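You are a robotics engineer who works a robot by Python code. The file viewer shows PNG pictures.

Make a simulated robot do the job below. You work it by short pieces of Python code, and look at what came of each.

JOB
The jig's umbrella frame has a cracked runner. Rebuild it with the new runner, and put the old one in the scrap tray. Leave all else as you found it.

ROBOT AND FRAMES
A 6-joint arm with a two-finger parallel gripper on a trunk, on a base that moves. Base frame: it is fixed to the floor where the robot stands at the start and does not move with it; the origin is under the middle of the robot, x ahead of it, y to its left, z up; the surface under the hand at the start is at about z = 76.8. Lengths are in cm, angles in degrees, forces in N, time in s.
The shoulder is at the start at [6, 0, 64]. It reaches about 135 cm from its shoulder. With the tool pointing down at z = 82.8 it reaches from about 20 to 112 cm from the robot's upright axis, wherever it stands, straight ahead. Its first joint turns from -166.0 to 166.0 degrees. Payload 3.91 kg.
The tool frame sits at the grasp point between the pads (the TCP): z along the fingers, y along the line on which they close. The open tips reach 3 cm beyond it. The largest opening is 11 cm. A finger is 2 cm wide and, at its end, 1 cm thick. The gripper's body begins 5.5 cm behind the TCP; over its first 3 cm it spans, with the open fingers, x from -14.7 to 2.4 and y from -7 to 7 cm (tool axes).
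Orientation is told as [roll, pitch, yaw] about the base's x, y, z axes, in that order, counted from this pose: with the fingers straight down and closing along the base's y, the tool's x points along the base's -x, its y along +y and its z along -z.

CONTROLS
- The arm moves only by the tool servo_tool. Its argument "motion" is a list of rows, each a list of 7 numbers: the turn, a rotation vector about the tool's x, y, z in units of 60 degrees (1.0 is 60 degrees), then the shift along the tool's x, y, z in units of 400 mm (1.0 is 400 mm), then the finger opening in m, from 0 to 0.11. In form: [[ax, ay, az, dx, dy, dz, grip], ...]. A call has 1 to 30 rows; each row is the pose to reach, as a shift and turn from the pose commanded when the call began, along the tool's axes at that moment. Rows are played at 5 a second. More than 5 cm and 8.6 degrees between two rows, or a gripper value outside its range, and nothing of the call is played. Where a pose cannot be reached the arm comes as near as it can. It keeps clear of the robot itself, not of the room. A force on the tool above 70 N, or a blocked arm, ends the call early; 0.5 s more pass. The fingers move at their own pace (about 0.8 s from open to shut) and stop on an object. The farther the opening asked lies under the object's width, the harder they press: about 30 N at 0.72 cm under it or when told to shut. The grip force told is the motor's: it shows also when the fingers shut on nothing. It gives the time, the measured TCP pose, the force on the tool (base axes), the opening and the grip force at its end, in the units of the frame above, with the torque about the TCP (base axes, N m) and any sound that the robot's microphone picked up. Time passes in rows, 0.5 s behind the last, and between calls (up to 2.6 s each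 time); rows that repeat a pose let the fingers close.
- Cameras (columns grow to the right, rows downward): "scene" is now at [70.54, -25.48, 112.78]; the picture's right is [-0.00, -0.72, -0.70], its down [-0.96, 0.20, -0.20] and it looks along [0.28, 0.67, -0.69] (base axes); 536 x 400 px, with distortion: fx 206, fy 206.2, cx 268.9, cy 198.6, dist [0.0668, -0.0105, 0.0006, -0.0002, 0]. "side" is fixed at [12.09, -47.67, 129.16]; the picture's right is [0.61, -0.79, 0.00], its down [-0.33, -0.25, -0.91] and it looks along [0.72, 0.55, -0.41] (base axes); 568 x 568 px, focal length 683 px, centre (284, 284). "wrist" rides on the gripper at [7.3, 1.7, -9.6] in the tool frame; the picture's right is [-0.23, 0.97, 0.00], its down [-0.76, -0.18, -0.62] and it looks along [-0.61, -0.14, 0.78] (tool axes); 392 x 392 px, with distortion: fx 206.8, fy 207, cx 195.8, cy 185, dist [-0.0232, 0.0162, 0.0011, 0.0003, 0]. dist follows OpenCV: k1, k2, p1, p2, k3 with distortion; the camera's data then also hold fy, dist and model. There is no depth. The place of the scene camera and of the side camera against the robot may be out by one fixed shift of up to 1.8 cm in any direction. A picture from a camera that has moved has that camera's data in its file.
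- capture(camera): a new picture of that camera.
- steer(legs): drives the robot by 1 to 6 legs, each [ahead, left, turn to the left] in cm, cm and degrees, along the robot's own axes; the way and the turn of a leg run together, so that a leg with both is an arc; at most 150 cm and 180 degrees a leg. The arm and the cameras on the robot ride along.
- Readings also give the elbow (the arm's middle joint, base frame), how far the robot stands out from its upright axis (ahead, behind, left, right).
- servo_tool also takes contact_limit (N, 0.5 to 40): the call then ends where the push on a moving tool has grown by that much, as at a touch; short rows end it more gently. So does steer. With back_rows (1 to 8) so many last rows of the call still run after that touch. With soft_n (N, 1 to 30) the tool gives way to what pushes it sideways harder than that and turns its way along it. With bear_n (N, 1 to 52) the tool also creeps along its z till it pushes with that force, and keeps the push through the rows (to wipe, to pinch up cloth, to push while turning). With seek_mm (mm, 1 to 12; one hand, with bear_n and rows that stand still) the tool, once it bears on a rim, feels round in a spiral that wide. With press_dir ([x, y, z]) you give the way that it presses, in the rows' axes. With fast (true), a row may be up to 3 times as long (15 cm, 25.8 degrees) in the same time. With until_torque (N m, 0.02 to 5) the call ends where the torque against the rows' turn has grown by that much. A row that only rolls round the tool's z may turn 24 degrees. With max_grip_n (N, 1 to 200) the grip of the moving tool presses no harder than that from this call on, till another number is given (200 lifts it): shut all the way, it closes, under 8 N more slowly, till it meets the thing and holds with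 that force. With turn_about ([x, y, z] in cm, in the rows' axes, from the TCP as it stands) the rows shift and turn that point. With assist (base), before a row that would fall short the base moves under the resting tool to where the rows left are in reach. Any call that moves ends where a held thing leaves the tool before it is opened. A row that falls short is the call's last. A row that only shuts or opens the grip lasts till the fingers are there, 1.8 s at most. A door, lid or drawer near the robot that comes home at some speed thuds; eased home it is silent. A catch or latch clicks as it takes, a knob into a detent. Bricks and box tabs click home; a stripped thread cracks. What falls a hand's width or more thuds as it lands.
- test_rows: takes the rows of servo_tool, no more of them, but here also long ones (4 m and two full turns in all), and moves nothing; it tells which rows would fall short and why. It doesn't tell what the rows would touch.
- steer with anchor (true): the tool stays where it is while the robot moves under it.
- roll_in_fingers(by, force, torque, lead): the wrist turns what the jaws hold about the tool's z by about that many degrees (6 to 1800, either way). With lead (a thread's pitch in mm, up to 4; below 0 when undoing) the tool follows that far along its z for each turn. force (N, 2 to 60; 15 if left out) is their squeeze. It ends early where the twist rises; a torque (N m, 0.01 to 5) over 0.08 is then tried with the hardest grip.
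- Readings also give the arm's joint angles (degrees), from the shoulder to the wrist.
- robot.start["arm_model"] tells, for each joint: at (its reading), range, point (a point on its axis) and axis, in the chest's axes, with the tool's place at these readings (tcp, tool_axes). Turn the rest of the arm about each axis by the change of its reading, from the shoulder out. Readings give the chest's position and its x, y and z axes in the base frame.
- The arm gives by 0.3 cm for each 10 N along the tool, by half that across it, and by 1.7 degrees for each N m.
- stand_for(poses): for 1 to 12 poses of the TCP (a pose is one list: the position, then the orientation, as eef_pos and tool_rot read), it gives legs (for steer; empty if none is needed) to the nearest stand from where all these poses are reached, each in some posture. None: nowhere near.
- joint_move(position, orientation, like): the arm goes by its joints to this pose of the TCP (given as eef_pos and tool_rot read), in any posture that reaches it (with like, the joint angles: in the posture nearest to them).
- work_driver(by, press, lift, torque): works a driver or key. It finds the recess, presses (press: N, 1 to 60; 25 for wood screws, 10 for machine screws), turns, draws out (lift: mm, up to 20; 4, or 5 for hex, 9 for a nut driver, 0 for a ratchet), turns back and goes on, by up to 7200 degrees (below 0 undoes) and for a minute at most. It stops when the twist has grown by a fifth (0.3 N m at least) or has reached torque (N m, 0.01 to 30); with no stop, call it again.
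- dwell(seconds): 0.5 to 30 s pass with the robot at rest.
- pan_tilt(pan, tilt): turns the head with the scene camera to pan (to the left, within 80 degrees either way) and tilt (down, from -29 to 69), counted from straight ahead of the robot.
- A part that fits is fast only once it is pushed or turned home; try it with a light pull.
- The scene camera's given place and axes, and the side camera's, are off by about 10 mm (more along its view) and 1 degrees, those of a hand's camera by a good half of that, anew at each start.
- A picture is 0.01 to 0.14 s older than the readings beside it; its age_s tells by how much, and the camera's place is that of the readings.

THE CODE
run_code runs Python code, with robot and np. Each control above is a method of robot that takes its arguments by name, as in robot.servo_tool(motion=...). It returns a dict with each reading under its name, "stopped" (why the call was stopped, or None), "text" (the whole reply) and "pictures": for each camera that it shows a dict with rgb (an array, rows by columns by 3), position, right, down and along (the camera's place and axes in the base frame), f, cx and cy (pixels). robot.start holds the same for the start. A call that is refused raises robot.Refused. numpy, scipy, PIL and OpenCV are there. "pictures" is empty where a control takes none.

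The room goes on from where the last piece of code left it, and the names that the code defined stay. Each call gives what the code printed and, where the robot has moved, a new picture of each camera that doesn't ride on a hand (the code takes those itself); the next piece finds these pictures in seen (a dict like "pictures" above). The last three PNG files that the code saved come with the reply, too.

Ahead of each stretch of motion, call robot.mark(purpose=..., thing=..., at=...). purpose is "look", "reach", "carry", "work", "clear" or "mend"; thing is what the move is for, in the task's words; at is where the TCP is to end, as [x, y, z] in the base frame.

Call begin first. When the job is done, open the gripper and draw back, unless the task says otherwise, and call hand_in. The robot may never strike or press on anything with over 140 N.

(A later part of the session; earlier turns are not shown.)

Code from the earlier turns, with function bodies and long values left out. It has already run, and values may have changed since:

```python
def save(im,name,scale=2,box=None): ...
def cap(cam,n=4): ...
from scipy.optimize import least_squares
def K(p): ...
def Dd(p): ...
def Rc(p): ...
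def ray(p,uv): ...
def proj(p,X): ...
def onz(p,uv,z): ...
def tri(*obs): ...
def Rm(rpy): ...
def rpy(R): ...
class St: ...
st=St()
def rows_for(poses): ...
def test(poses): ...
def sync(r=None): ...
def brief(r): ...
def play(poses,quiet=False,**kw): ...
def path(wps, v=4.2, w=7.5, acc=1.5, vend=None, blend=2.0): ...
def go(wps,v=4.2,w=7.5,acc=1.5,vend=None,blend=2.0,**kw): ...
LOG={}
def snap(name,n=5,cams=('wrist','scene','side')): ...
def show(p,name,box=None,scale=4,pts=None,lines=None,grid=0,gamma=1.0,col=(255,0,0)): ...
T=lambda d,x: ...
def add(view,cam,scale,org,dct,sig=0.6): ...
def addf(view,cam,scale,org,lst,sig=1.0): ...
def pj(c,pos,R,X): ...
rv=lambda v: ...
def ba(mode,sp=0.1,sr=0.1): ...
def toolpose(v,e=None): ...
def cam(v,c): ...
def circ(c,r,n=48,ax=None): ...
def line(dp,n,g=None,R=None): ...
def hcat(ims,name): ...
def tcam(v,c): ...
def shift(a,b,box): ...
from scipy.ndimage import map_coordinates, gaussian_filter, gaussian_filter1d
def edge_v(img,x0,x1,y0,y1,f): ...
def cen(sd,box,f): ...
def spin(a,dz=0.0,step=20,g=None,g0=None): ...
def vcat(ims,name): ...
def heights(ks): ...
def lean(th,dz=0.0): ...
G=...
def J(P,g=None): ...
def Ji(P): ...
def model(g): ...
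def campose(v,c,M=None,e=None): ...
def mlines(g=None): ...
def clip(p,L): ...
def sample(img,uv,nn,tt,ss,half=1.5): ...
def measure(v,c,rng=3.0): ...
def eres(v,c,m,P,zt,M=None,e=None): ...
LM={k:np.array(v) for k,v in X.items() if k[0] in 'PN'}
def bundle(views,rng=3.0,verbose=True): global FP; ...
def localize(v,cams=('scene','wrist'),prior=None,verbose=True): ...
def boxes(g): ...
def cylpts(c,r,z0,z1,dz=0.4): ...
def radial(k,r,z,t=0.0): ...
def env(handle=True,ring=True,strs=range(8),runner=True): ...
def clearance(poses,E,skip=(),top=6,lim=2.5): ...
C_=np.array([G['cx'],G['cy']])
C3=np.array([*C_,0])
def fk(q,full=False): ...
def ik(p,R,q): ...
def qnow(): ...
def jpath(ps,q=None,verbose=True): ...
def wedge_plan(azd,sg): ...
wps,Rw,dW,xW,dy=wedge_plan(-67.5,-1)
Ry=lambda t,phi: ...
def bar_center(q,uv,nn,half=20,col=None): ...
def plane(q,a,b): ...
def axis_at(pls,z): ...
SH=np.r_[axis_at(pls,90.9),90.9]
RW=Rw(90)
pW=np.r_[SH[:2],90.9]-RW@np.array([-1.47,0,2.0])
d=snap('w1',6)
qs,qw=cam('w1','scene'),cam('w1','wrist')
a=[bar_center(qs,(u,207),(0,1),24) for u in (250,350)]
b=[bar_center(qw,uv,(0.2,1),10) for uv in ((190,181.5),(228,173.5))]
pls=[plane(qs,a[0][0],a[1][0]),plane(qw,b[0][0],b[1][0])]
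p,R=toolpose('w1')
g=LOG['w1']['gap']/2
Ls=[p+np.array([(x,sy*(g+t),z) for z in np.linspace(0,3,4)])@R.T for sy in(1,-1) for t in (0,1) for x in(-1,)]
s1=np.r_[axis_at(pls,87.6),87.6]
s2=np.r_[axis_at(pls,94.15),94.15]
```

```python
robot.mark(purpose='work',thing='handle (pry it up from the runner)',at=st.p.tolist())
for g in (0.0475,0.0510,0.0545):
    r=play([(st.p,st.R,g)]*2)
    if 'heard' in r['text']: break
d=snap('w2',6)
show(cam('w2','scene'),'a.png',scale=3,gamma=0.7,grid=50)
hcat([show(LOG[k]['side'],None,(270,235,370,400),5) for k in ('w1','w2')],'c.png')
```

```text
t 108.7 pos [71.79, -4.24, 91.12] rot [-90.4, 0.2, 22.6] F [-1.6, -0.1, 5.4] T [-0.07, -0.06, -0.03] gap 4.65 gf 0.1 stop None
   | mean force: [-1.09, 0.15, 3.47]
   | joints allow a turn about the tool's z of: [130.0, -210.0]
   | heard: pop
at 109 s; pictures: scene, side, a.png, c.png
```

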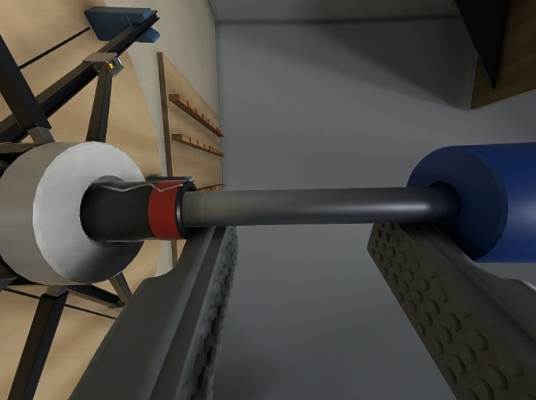

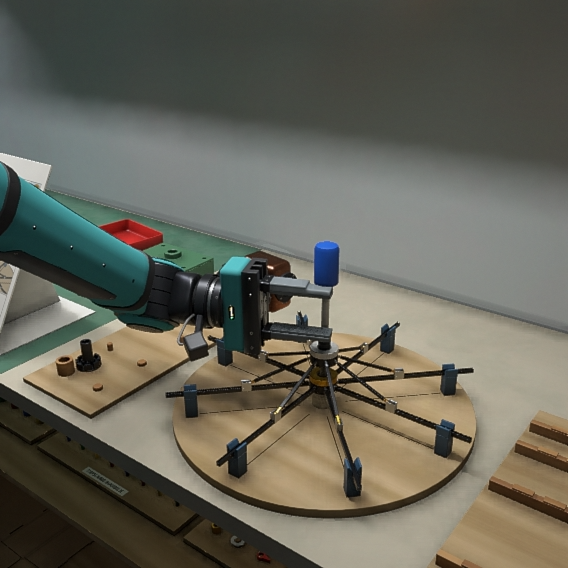

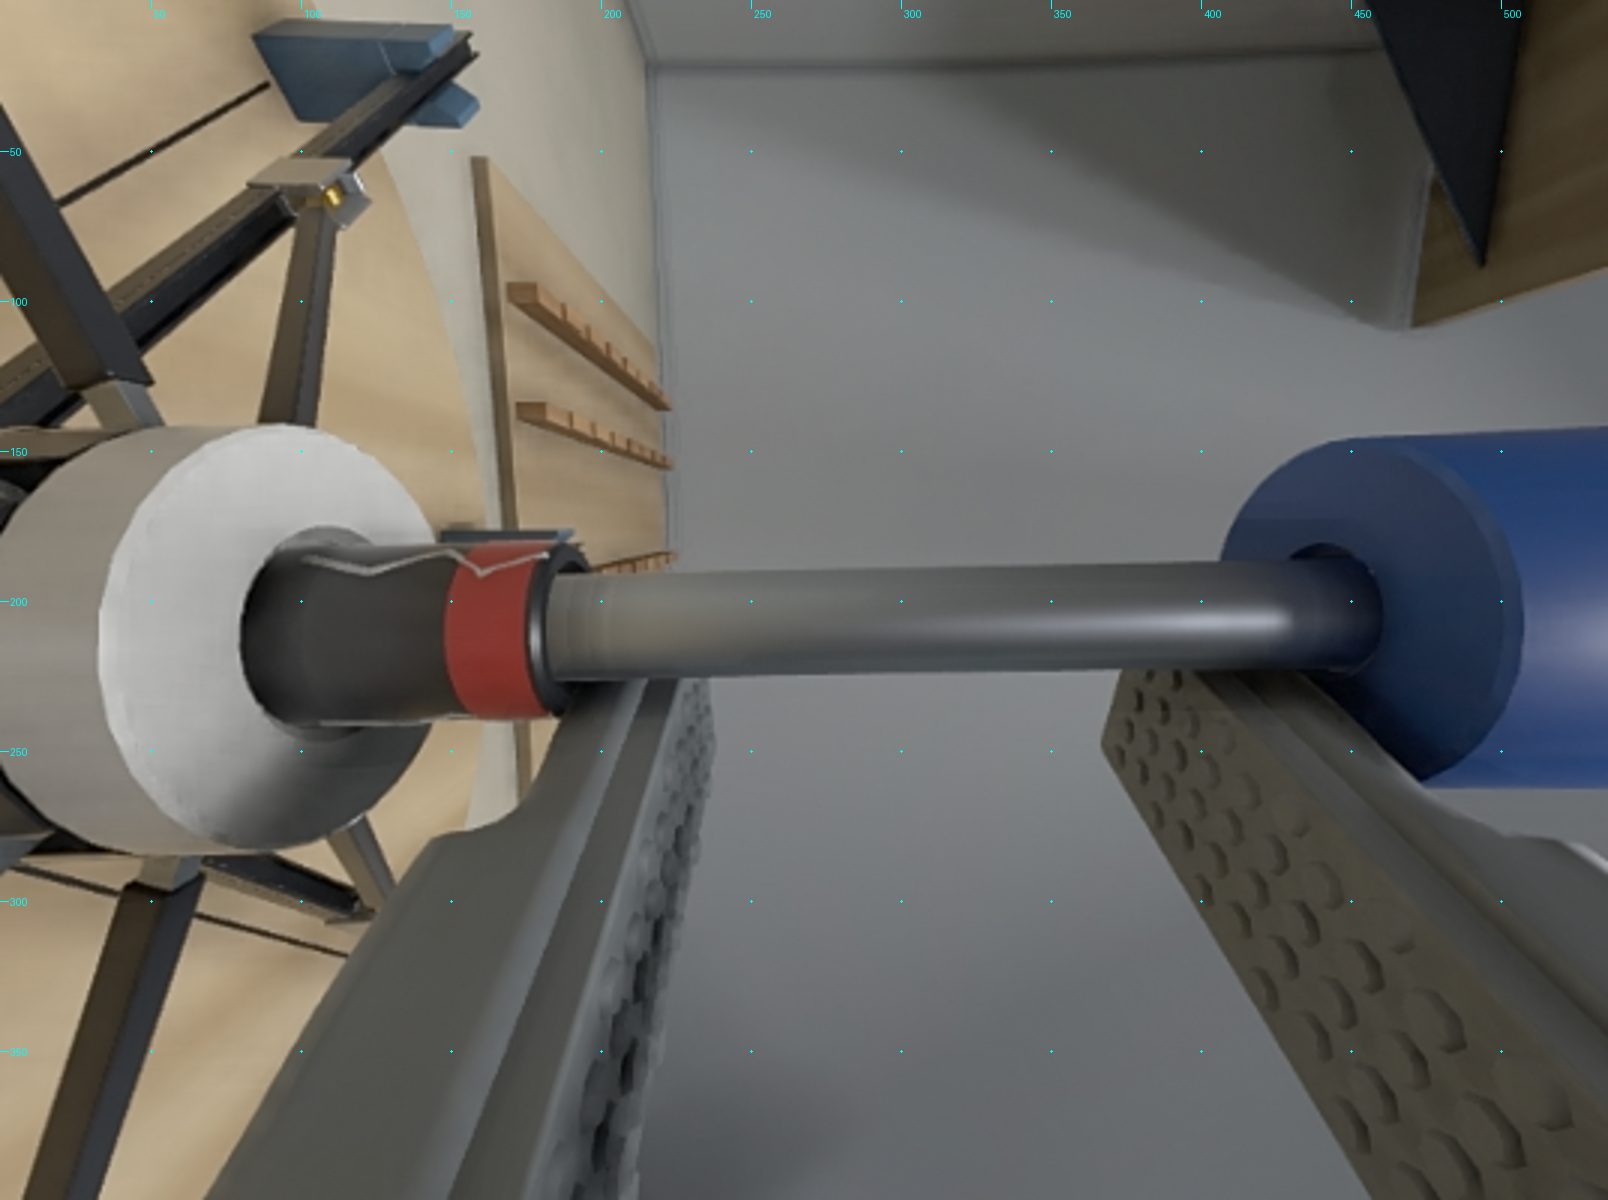

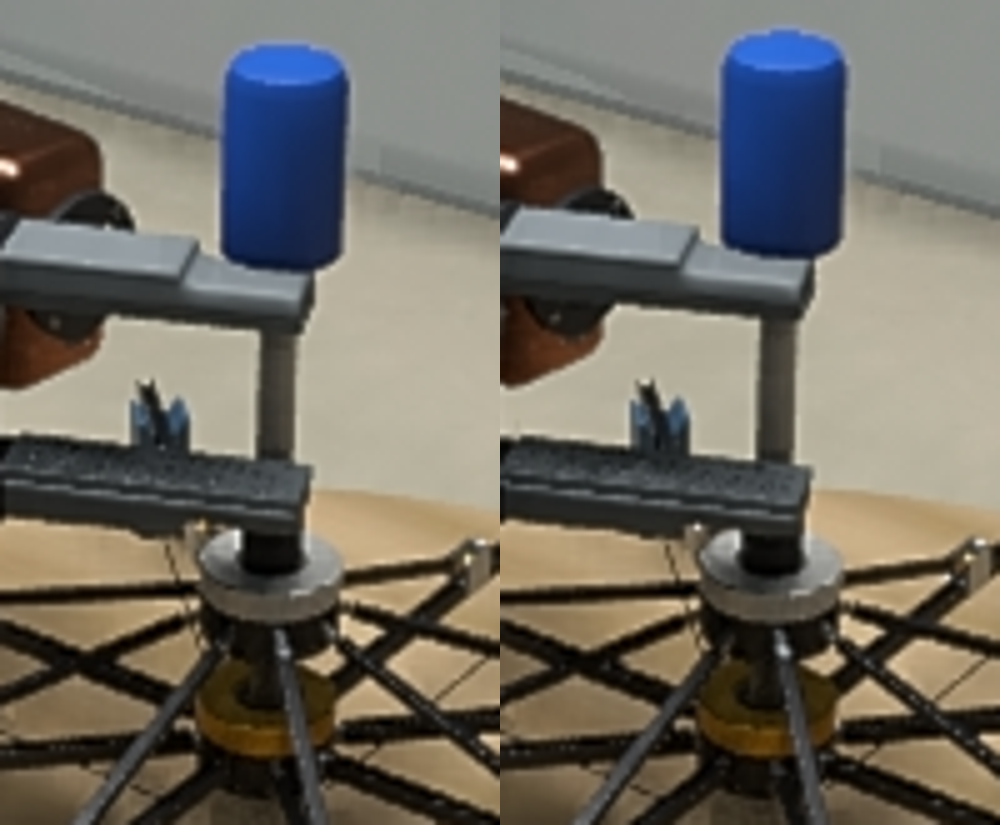

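```python
robot.mark(purpose='reach',thing='handle',at=[*C_,98.0])
RH=Rw(0); HP=np.r_[SH[:2],98.0]
r=play([(st.p,st.R,0.036)])
wps=[(pW+0.35*xW-3.0*dW,RW,0.036),(C3-8*dW+1.6*xW+[0,0,94.5],Rw(74),0.04),(C3-6.5*dW+0.8*xW+[0,0,102.5],Rw(34),0.046),(HP+[0,0,6],RH,0.046),(HP+[0,0,3.5],RH,0.046)]
ps=path(wps,v=4.2,w=8.2,acc=1.5,blend=2.0); print(len(ps)); clearance(ps,env()); jpath(ps)
r=go(wps,v=4.2,w=8.2,acc=1.5,blend=2.0)
d=snap('h2',6); localize('h2')
heights(['h2'])
L=[circ([*SH[:2],z],r_) for z,r_ in [(94.15,1.5),(98.5,1.5),(85.45,1.8)]]
show(cam('h2','scene'),'a.png',scale=2.5,lines=L,gamma=0.7)
show(cam('h2','wrist'),'b.png',(100,30,320,220),scale=4,lines=L)
```

```text
t 109.4 pos [71.79, -4.39, 90.96] rot [-89.9, -0.1, 22.7] F [-1.3, -0.3, 0.1] T [-0.02, 0.03, 0.0] gap 3.55 gf 0.1 stop None
   | mean force: [-0.67, 0.03, 1.4]
   | joints allow a turn about the tool's z of: [130.0, -210.0]
15
clear: [((0.01, 0), ('f+', 'shaft')), ((0.01, 0), ('f-', 'shaft')), ((0.5, 0), ('f-', 'handle')), ((0.6, 0), ('f+', 'runner')), ((0.77, 14), ('f+', 'handle')), ((1.15, 0), ('F-', 'handle'))]
q end [  5.   8.  86.   0.  85. -28.] margin [145.  85.  27.  69.  28. 133.] maxstep [4. 2. 4. 9. 4. 7.] min|q5| 73.0
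t 113.6 pos [73.9, -5.63, 101.44] rot [-0.1, 0.1, 22.8] F [-0.8, 0.0, 0.7] T [-0.03, -0.01, -0.01] gap 4.56 gf 0.0 stop None
   | joints allow a turn about the tool's z of: [200.0, -140.0]
loc h2 e [-0.131 -0.044 -0.014 -0.022  0.072  0.05 ] sd [0.026 0.014 0.005 0.018 0.038 0.023] [('scene', 111, 0.1), ('wrist', 123, 0.13)] 
   true [ 73.769  -5.674 101.426] [-0.092  0.175 22.85 ] cmd [ 73.788  -5.553 101.5  ] [ 0.     0.    22.979]
h2       handle  0.29 -0.86 | sleeve  0.24 -0.06 | wring  0.19 -0.02 | brass  0.16 -0.51 | ribroot -0.05 -0.51
at 114 s; pictures: scene, side, a.png, b.png
```

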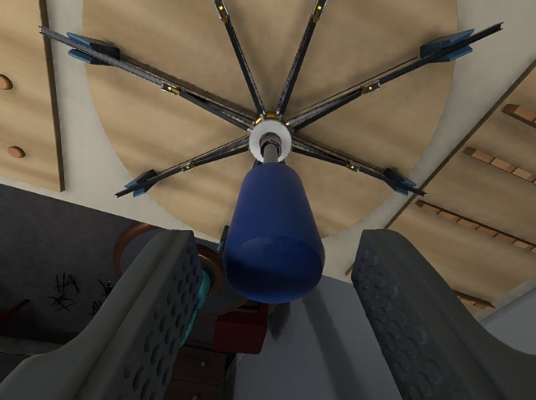

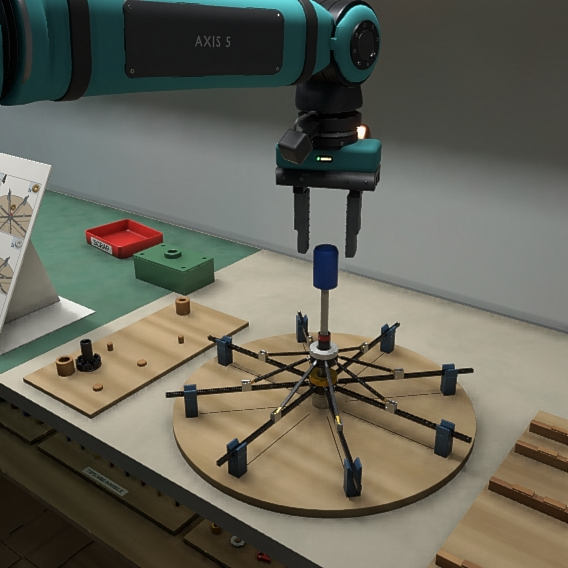

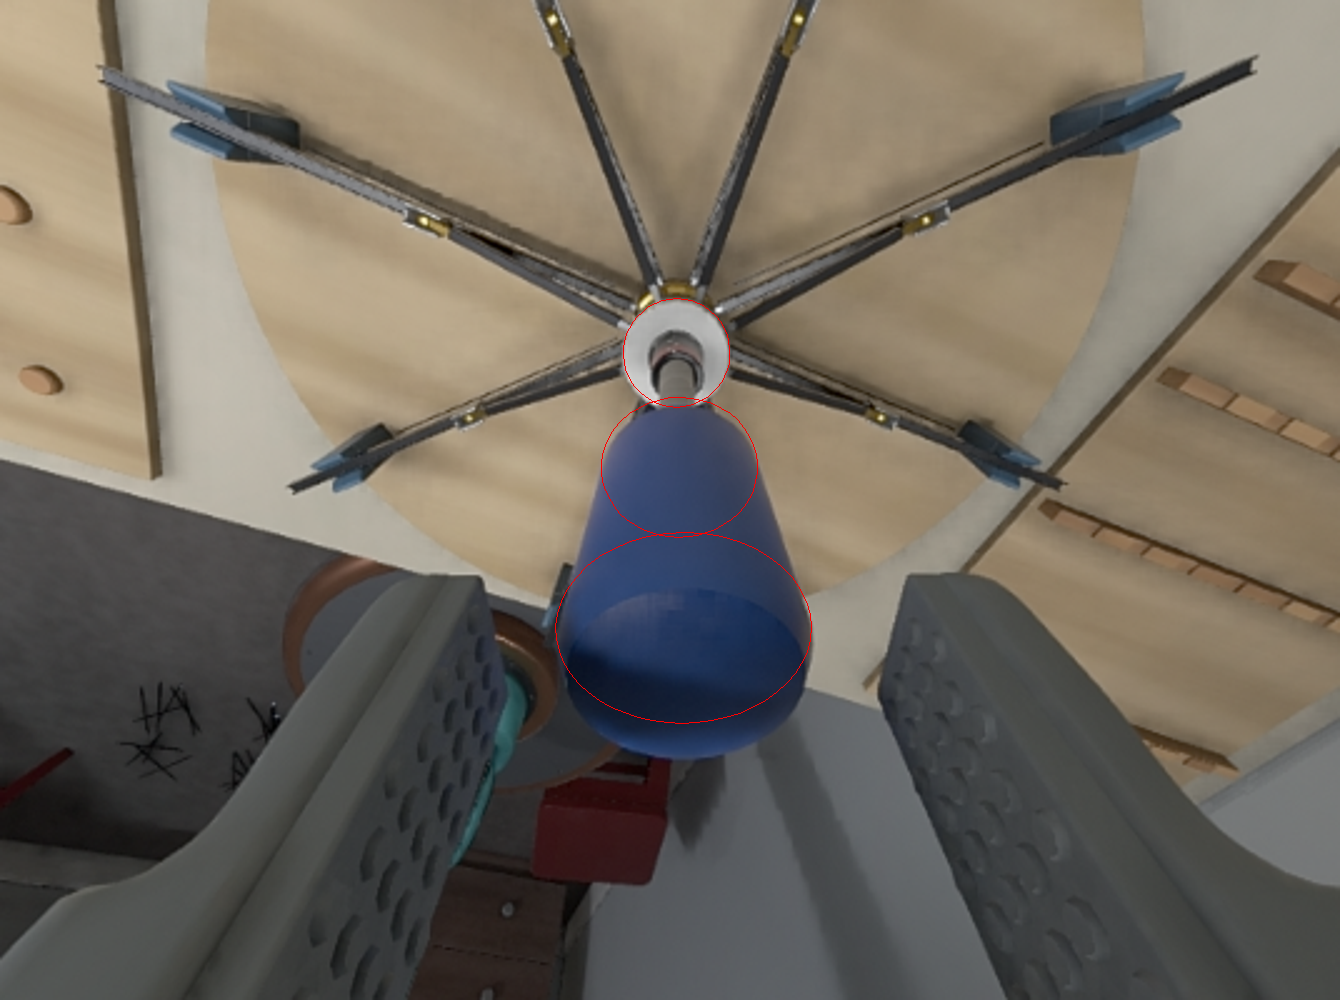

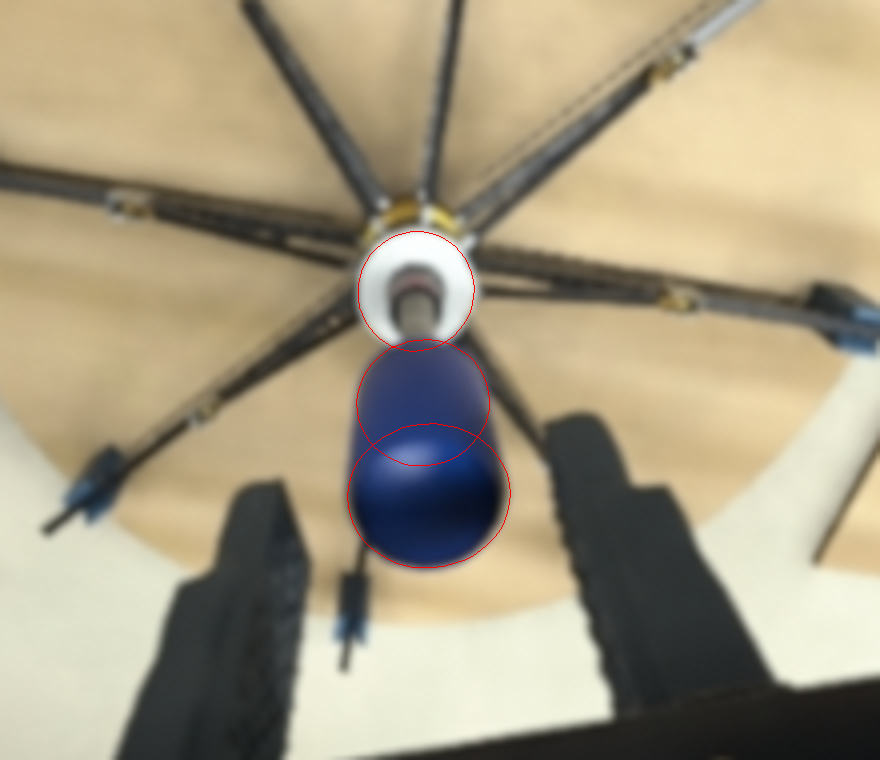

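```python
st.p,st.R=toolpose('h2')
HP=np.r_[SH[:2]+0.05*RH[:2,0],98.1]
r=play(path([(HP,RH,0.04)],v=2,acc=0.8)+[(HP,RH,0.0)])
robot.mark(purpose='carry',thing='handle (to its peg on the parts board)',at=[*LM['P4'][:2],80.7])
r=play(path([(HP+[0,0,3.0],RH,0.0)],v=1.0,acc=0.4),contact_limit=6)
d=snap('h3',6); localize('h3')
show(cam('h3','scene'),'a.png',scale=2.5,gamma=0.7)
show(cam('h3','side'),'b.png',(280,200,380,400),6,grid=10,lines=[circ([*SH[:2],96.1],0.48)])
```

```text
t 115.5 pos [73.89, -5.53, 98.19] rot [0.1, -0.3, 22.9] F [0.8, -0.3, -0.4] T [0.0, -0.01, -0.01] gap 2.91 gf 30.1 stop None
   | joints allow a turn about the tool's z of: [200.0, -140.0]
t 117.3 pos [73.89, -5.52, 101.06] rot [0.1, -0.3, 22.9] F [0.4, -0.6, -0.4] T [-0.04, -0.01, -0.01] gap 2.91 gf 29.9 stop None
   | joints allow a turn about the tool's z of: [200.0, -140.0]
loc h3 e [-0.077 -0.068  0.035 -0.12   0.017 -0.041] sd [0.024 0.013 0.005 0.016 0.036 0.019] [('scene', 113, 0.11), ('wrist', 114, 0.14)] 
   true [ 73.813  -5.588 101.095] [-0.004 -0.238 22.859] cmd [ 73.742  -5.572 101.1  ] [ 0.     0.    22.979]
at 117 s; pictures: scene, side, a.png, b.png
```

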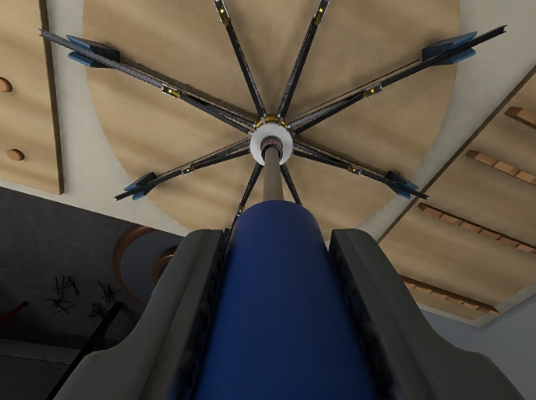

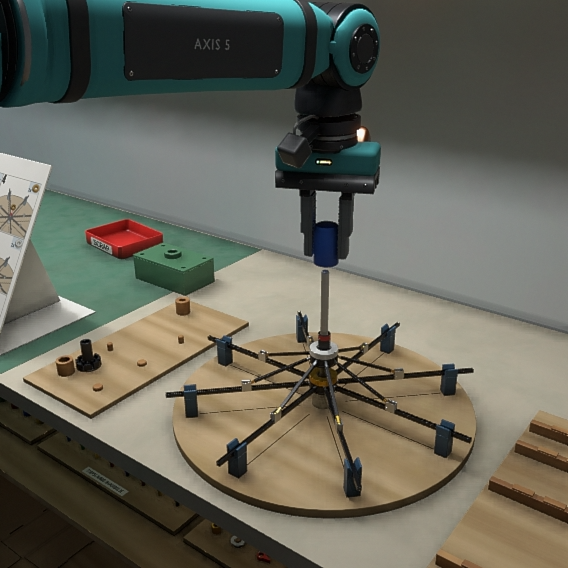

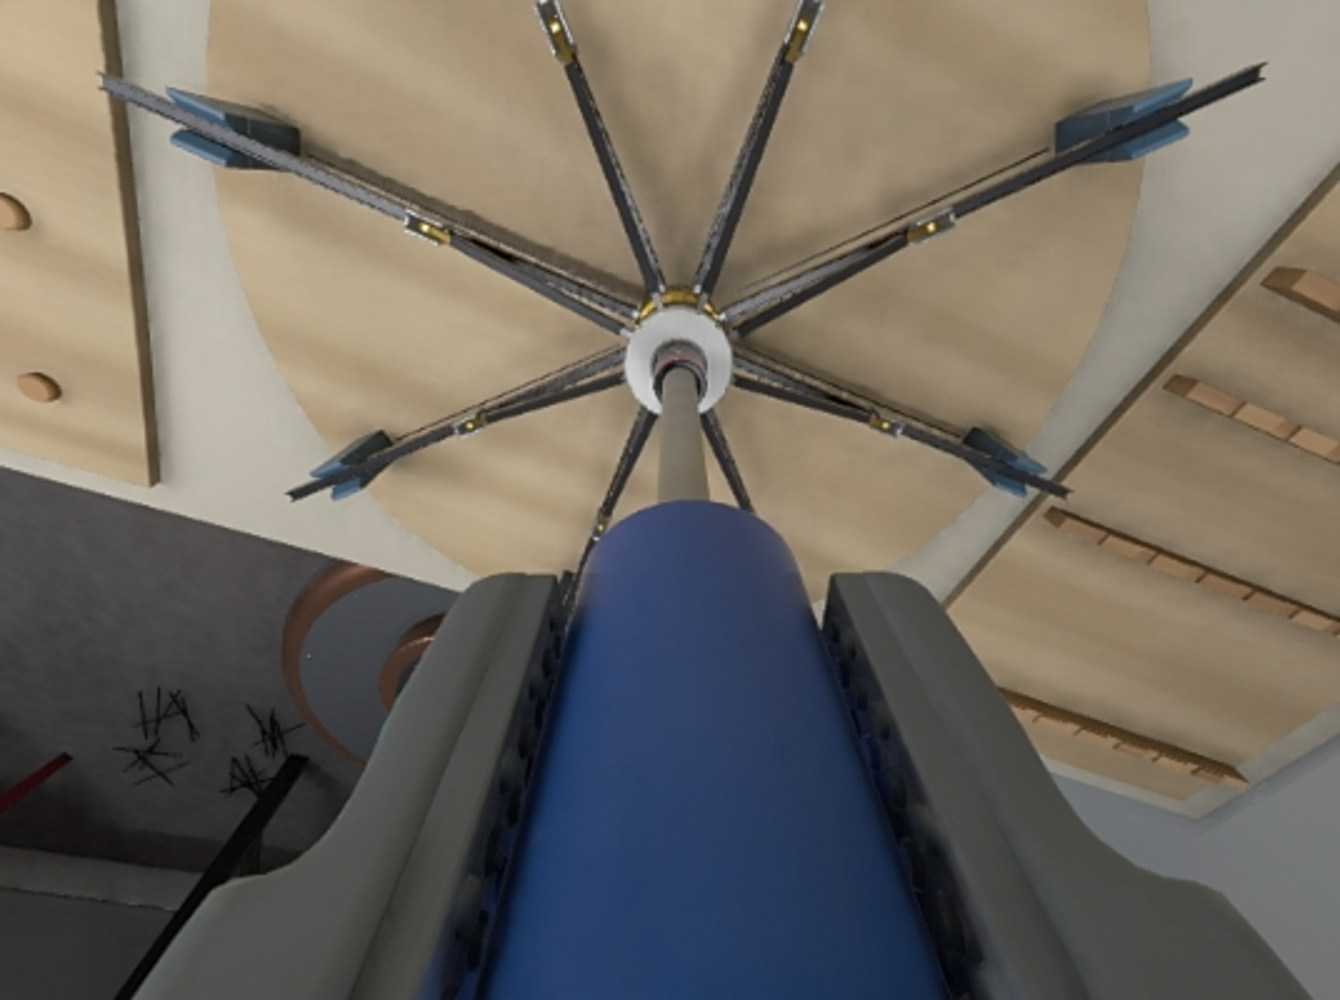

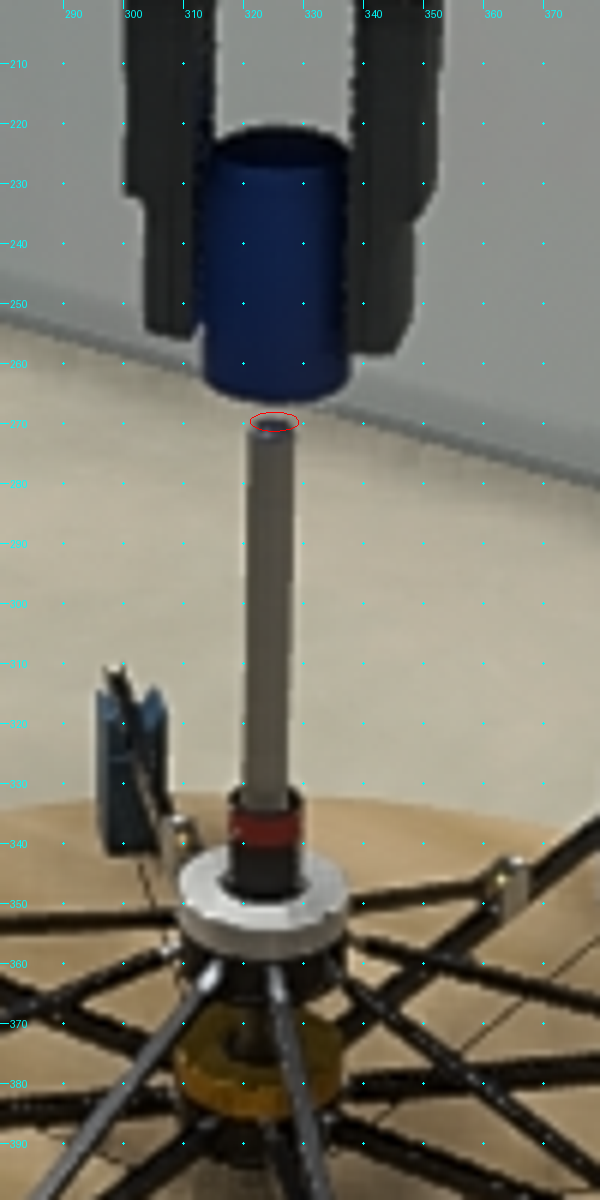

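```python
def edge_find(q,P,Tg,rng,feat=None,sgn=0,outward=None,half=1.0,minq=0):
    pos,R=q['position'],Rc(q); uv=pj(q,pos,R,P); tt=pj(q,pos,R,P+0.02*Tg)-uv; tt/=np.linalg.norm(tt,axis=1)[:,None]; nn=np.c_[-tt[:,1],tt[:,0]]
    if outward is not None: nn*=np.sign(((pj(q,pos,R,P+0.02*outward)-uv)*nn).sum(1))[:,None]
    ss=np.arange(-rng-3,rng+3.01,0.25); S=sample(q['rgb'],uv,nn,tt,ss,half)
    if feat is None: g=np.linalg.norm(gaussian_filter1d(S,3,axis=1,order=1),axis=2)
    else:
        g=gaussian_filter1d(feat(S),3,axis=1,order=1); g=np.abs(g) if sgn==0 else g*sgn
    win=np.where(np.abs(ss)<=rng)[0]; j=win[g[:,win].argmax(1)]; i=np.arange(len(P))
    den=g[i,j-1]-2*g[i,j]+g[i,j+1]; s=ss[j]+0.125*(g[i,j-1]-g[i,j+1])/np.where(den==0,-1,den)
    H,Wd=q['rgb'].shape[:2]; ok=(j>win[0])&(j<win[-1])&(uv[:,0]>3)&(uv[:,0]<Wd-4)&(uv[:,1]>3)&(uv[:,1]<H-4)&(g[i,j]*4>minq)
    return uv+s[:,None]*nn,nn,ok
def fit_circle(obs,c0,r,fixz=False,rngs=(4,2),feat=None,sgn=0,ax=np.eye(3),freer=False):
    # obs: list of (cam, angles in degrees in the circle's axes)
    c=np.array(c0,float)
    for rng in rngs:
        ms=[]
        for q,an in obs:
            a=np.radians(an); U=np.c_[np.cos(a),np.sin(a),0*a]@ax.T; Tg=np.c_[-np.sin(a),np.cos(a),0*a]@ax.T
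            e,nn,ok=edge_find(q,c+r*U,Tg,rng,feat,sgn,U); ms.append((q,Rc(q),U[ok],e[ok],nn[ok]))
        f=lambda x:np.concatenate([((pj(q,q['position'],R,x[:3]+x[3]*U)-e)*nn).sum(1) for q,R,U,e,nn in ms]+[[(x[2]-c0[2])*(1e3 if fixz else 0.1),(x[3]-r)*(0.1 if freer else 1e3)]])
        s=least_squares(f,np.r_[c,r],loss='soft_l1',f_scale=0.4); c=s.x[:3]; r=s.x[3]
    return c,r,round(float(np.median(np.abs(s.fun))),2),len(s.fun)
def azto(q,c): v=q['position']-c; return np.degrees(np.arctan2(v[1],v[0]))
p,R=toolpose('h3'); qs,qw=cam('h3','scene'),cam('h3','wrist'); c0=p+R@[0,0,3.8]
c,r_,e,n=fit_circle([(q,azto(q,c0)+np.arange(-55,56,5)) for q in (qs,qw)],c0,1.5); HIN=R.T@(c-p); print(HIN,e,n)
st.p,st.R=p,R
PK=np.r_[LM['P4'][:2],G['zb']]-RH@HIN
wps=[(np.r_[C_+[0.2,5],102],RH,0.0),(PK+[0,-1,10],RH,0.0),(PK+[0,0,2.0],RH,0.0)]
clearance(path(wps,blend=5),env(handle=False)); r=go(wps,blend=5,vend=0.8)
d=snap('hpeg',6); localize('hpeg')
show(cam('hpeg','scene'),'a.png',scale=2.5,gamma=0.7,lines=[circ(LM['P4'],0.4),circ(np.r_[LM['P4'][:2],G['zb']],0.4)]+clip(cam('hpeg','scene'),mlines()))
```

```text
[ 0.084 -0.003  3.872] 0.15 45
clear: [((2.03, 0), ('f-', 'shaft')), ((2.04, 0), ('f+', 'shaft')), ((2.42, 11), ('f-', 'bench')), ((2.43, 11), ('f+', 'bench'))]
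t 120.8 pos [74.43, 21.67, 82.62] rot [0.3, 0.2, 23.2] F [-0.1, 0.0, -1.2] T [0.01, -0.01, -0.02] gap 2.91 gf 29.7 stop None
   | joints allow a turn about the tool's z of: [170.0, -160.0]
loc hpeg e [ 0.096 -0.05   0.026  0.027 -0.158 -0.069] sd [0.028 0.01  0.006 0.054 0.038 0.045] [('scene', 23, 0.19), ('wrist', 49, 0.32)] 
   true [74.526 21.62  82.646] [ 0.263  0.044 23.131] cmd [74.57  21.488 82.62 ] [ 0.     0.    22.979]
at 121 s; pictures: scene, side, a.png
```

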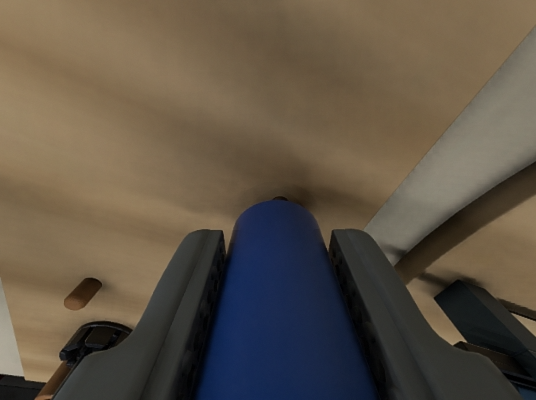

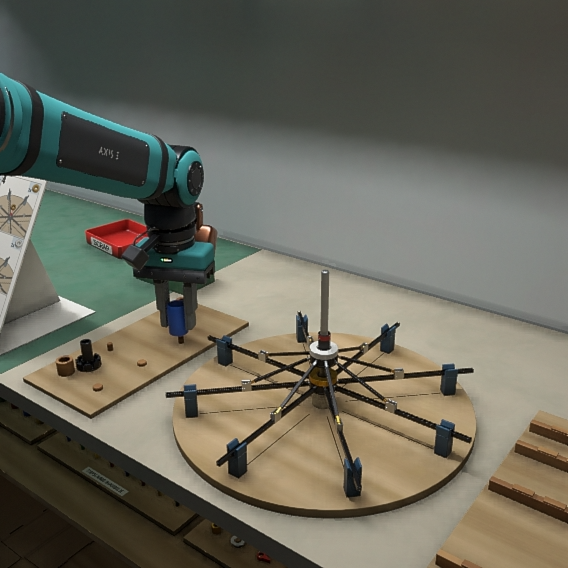

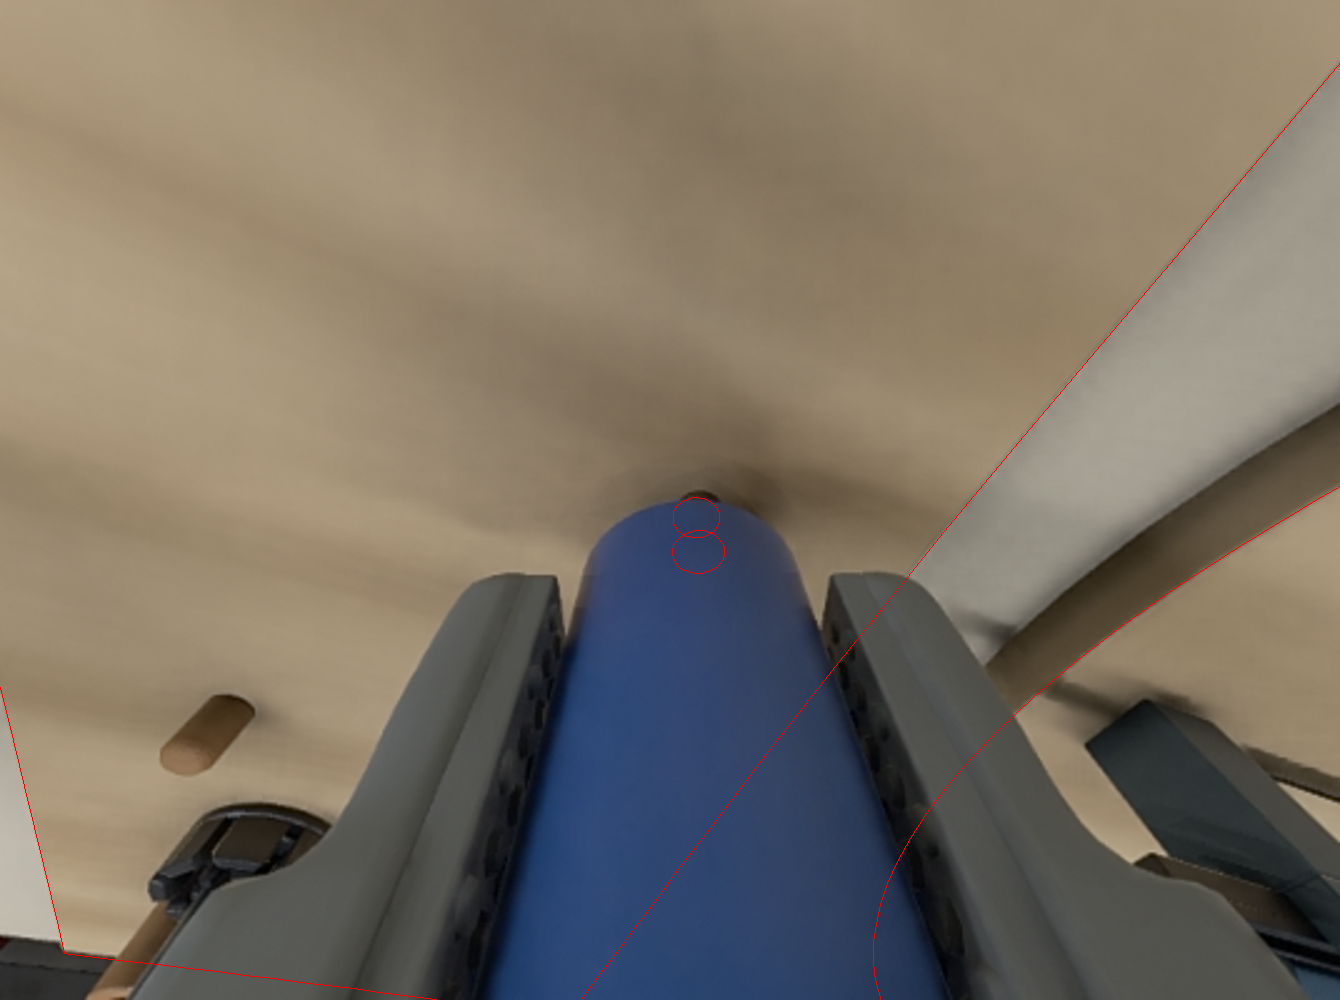

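```python
qs,qw=cam('hpeg','scene'),cam('hpeg','wrist'); b3=np.r_[LM['P3'][:2],G['zb']]
c3,r3,e,n=fit_circle([(qs,azto(qs,b3)+np.arange(-80,81,10))],b3,0.43,fixz=True,freer=True); print('P3',Ji(c3),r3,e)
b4=np.r_[LM['P4'][:2],G['zb']]
c4,r4,e,n=fit_circle([(qs,azto(qs,b4)+np.arange(-40,41,8))],b4,r3,fixz=True); print('P4',Ji(c4),c4-b4,e)
hcat([show(qs,None,(255,180,305,230),12,gamma=0.7,lines=[circ(c4,r3)]),show(qw,None,(180,95,230,145),12,lines=[circ(c4,r3)])],'a.png')
```

```text
P3 [-6.876 34.005 76.748] 0.4271510439083126 0.04
P4 [ 1.117 26.993 76.748] [ 0.118  0.002 -0.   ] 0.02
at 121 s; pictures: a.png
```

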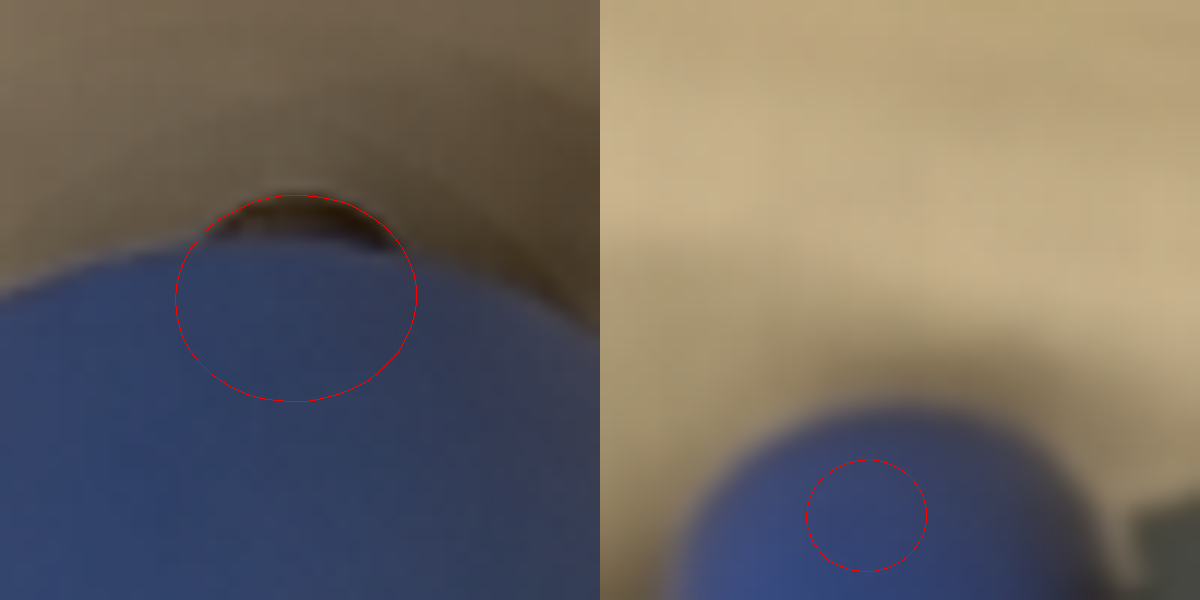

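```python
st.p,st.R=toolpose('hpeg')
PK=np.r_[c4[:2]-[0.03,0],G['zb']]-RH@HIN
r=play(path([(PK+[0,0,1.3],RH,0.0),(PK+[0,0,-0.08],RH,0.0)],v=0.6,acc=0.4,blend=0.3),contact_limit=5)
print(st.p-PK)
if st.p[2]-PK[2]<0.3:
    HPEG=(PK.copy(),RH.copy())
    robot.mark(purpose='clear',thing='handle',at=(PK+[0,0,7]).tolist())
    r=play([(st.p,RH,0.045)])
    d=snap('hpeg2',4)
    show(cam('hpeg2','scene'),'a.png',scale=2,gamma=0.7)
```

```text
t 122.2 pos [74.69, 21.45, 80.82] rot [-0.3, 0.2, 22.8] F [0.0, -0.7, 2.4] T [0.04, -0.05, -0.02] gap 2.91 gf 29.9 stop None
   | joints allow a turn about the tool's z of: [170.0, -160.0]
[ 0.    0.   -0.08]
t 122.8 pos [74.59, 21.47, 80.59] rot [-0.5, 0.4, 23.2] F [0.1, 1.1, 0.0] T [-0.02, 0.02, -0.02] gap 4.46 gf 0.0 stop None
   | mean force: [0.33, -0.19, 0.97]
   | joints allow a turn about the tool's z of: [170.0, -160.0]
at 123 s; pictures: scene, side, a.png
```

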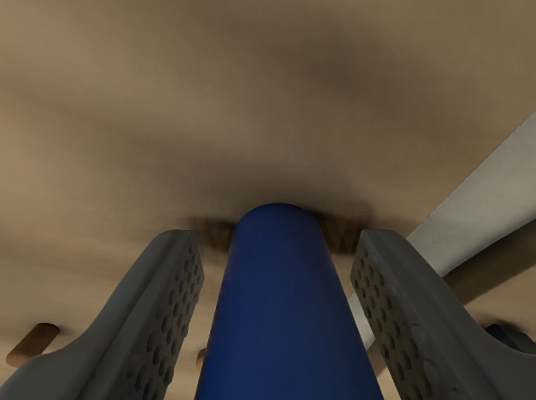

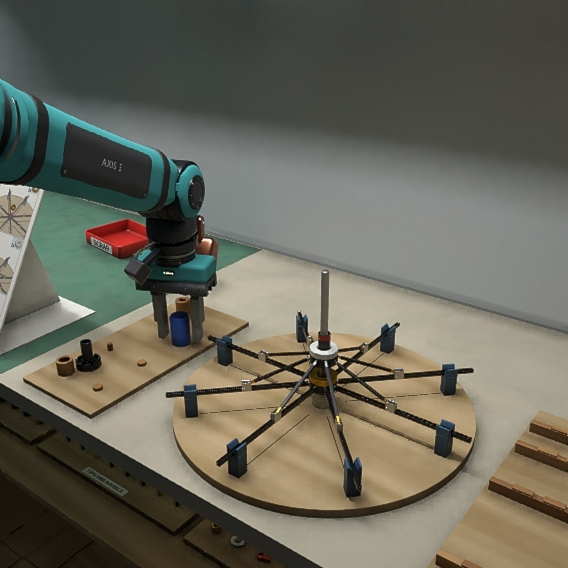

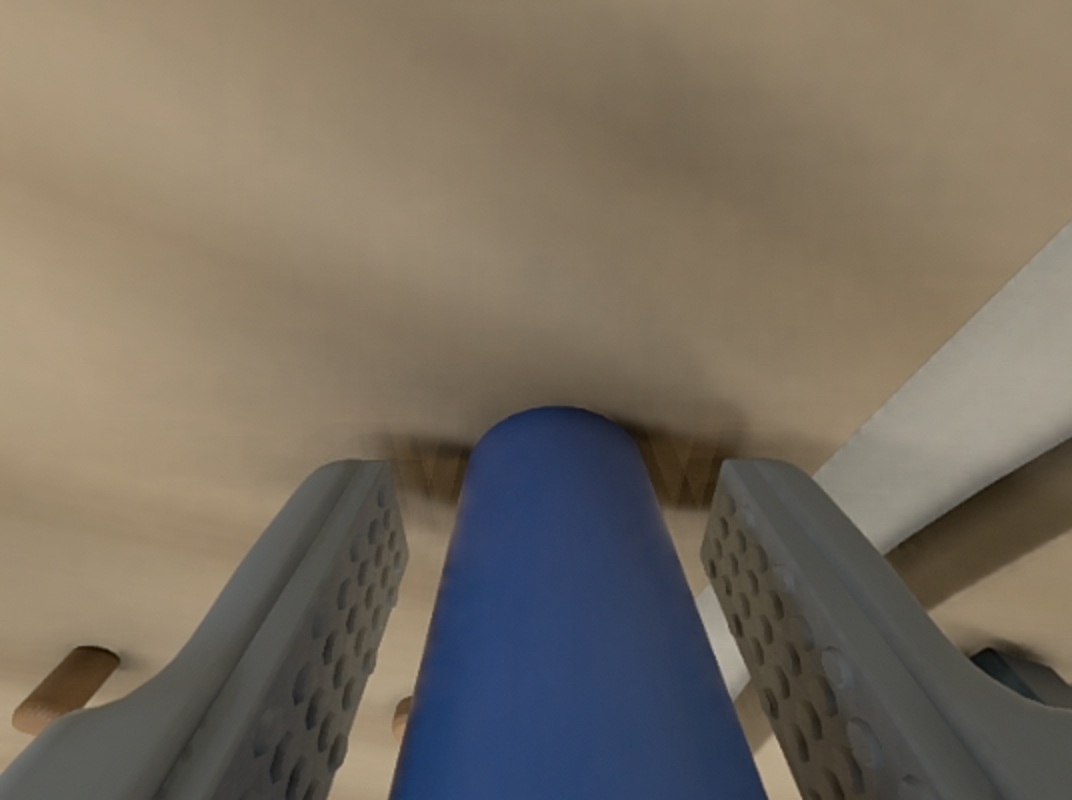

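```python
for v in ('w0','w1'):
    qs=cam(v,'scene'); cc=np.r_[SH[:2],85.45]; a0=azto(qs,cc)
    top=fit_circle([(qs,a0+np.arange(-150,151,6))],cc,1.8,freer=False); print(v,'ring top',Ji(top[0]),top[1:])
    bot=fit_circle([(qs,a0+np.arange(-70,71,6))],top[0]-[0,0,0.7],1.8); print('   bottom',Ji(bot[0]),bot[1:])
qs=cam('w0','scene'); cc=np.r_[SH[:2],81.1]
br=fit_circle([(qs,azto(qs,cc)+np.r_[np.arange(-130,-20,6),np.arange(20,130,6)])],cc,1.8); print('brass top',Ji(br[0]),br[1:])
def inplane(q,uv,k,t=0.0):
    o,d=ray(q,uv); a=np.radians(45*k+G['psi']); n=np.array([-np.sin(a),np.cos(a),0]); e=np.array([np.cos(a),np.sin(a),0]); c=np.r_[SH[:2],0]
    X=o+d*((c+t*n-o)@n)/(d@n); return np.array([(X-c)@e,X[2]])
print('cam az',azto(qs,cc))
show(qs,'a.png',(20,170,170,400),6,gamma=0.6,grid=10)
show(cam('w1','scene'),'b.png',(0,0,130,160),8,gamma=0.6,grid=10)
```

```text
w0 ring top [ 0.051 -0.017 85.554] (np.float64(1.800000004492991), 0.18, 53)
   bottom [ 0.04   0.028 84.873] (np.float64(1.8000000009930688), 0.17, 26)
w1 ring top [ 0.061  0.022 85.547] (np.float64(1.8000000044178779), 0.46, 50)
   bottom [ 0.057  0.01  84.832] (np.float64(1.7999999993349436), 0.15, 21)
brass top [ 0.04   0.344 81.428] (np.float64(1.8000000308705992), 0.43, 28)
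cam az 96.35534920271972
at 123 s; pictures: a.png, b.png
```

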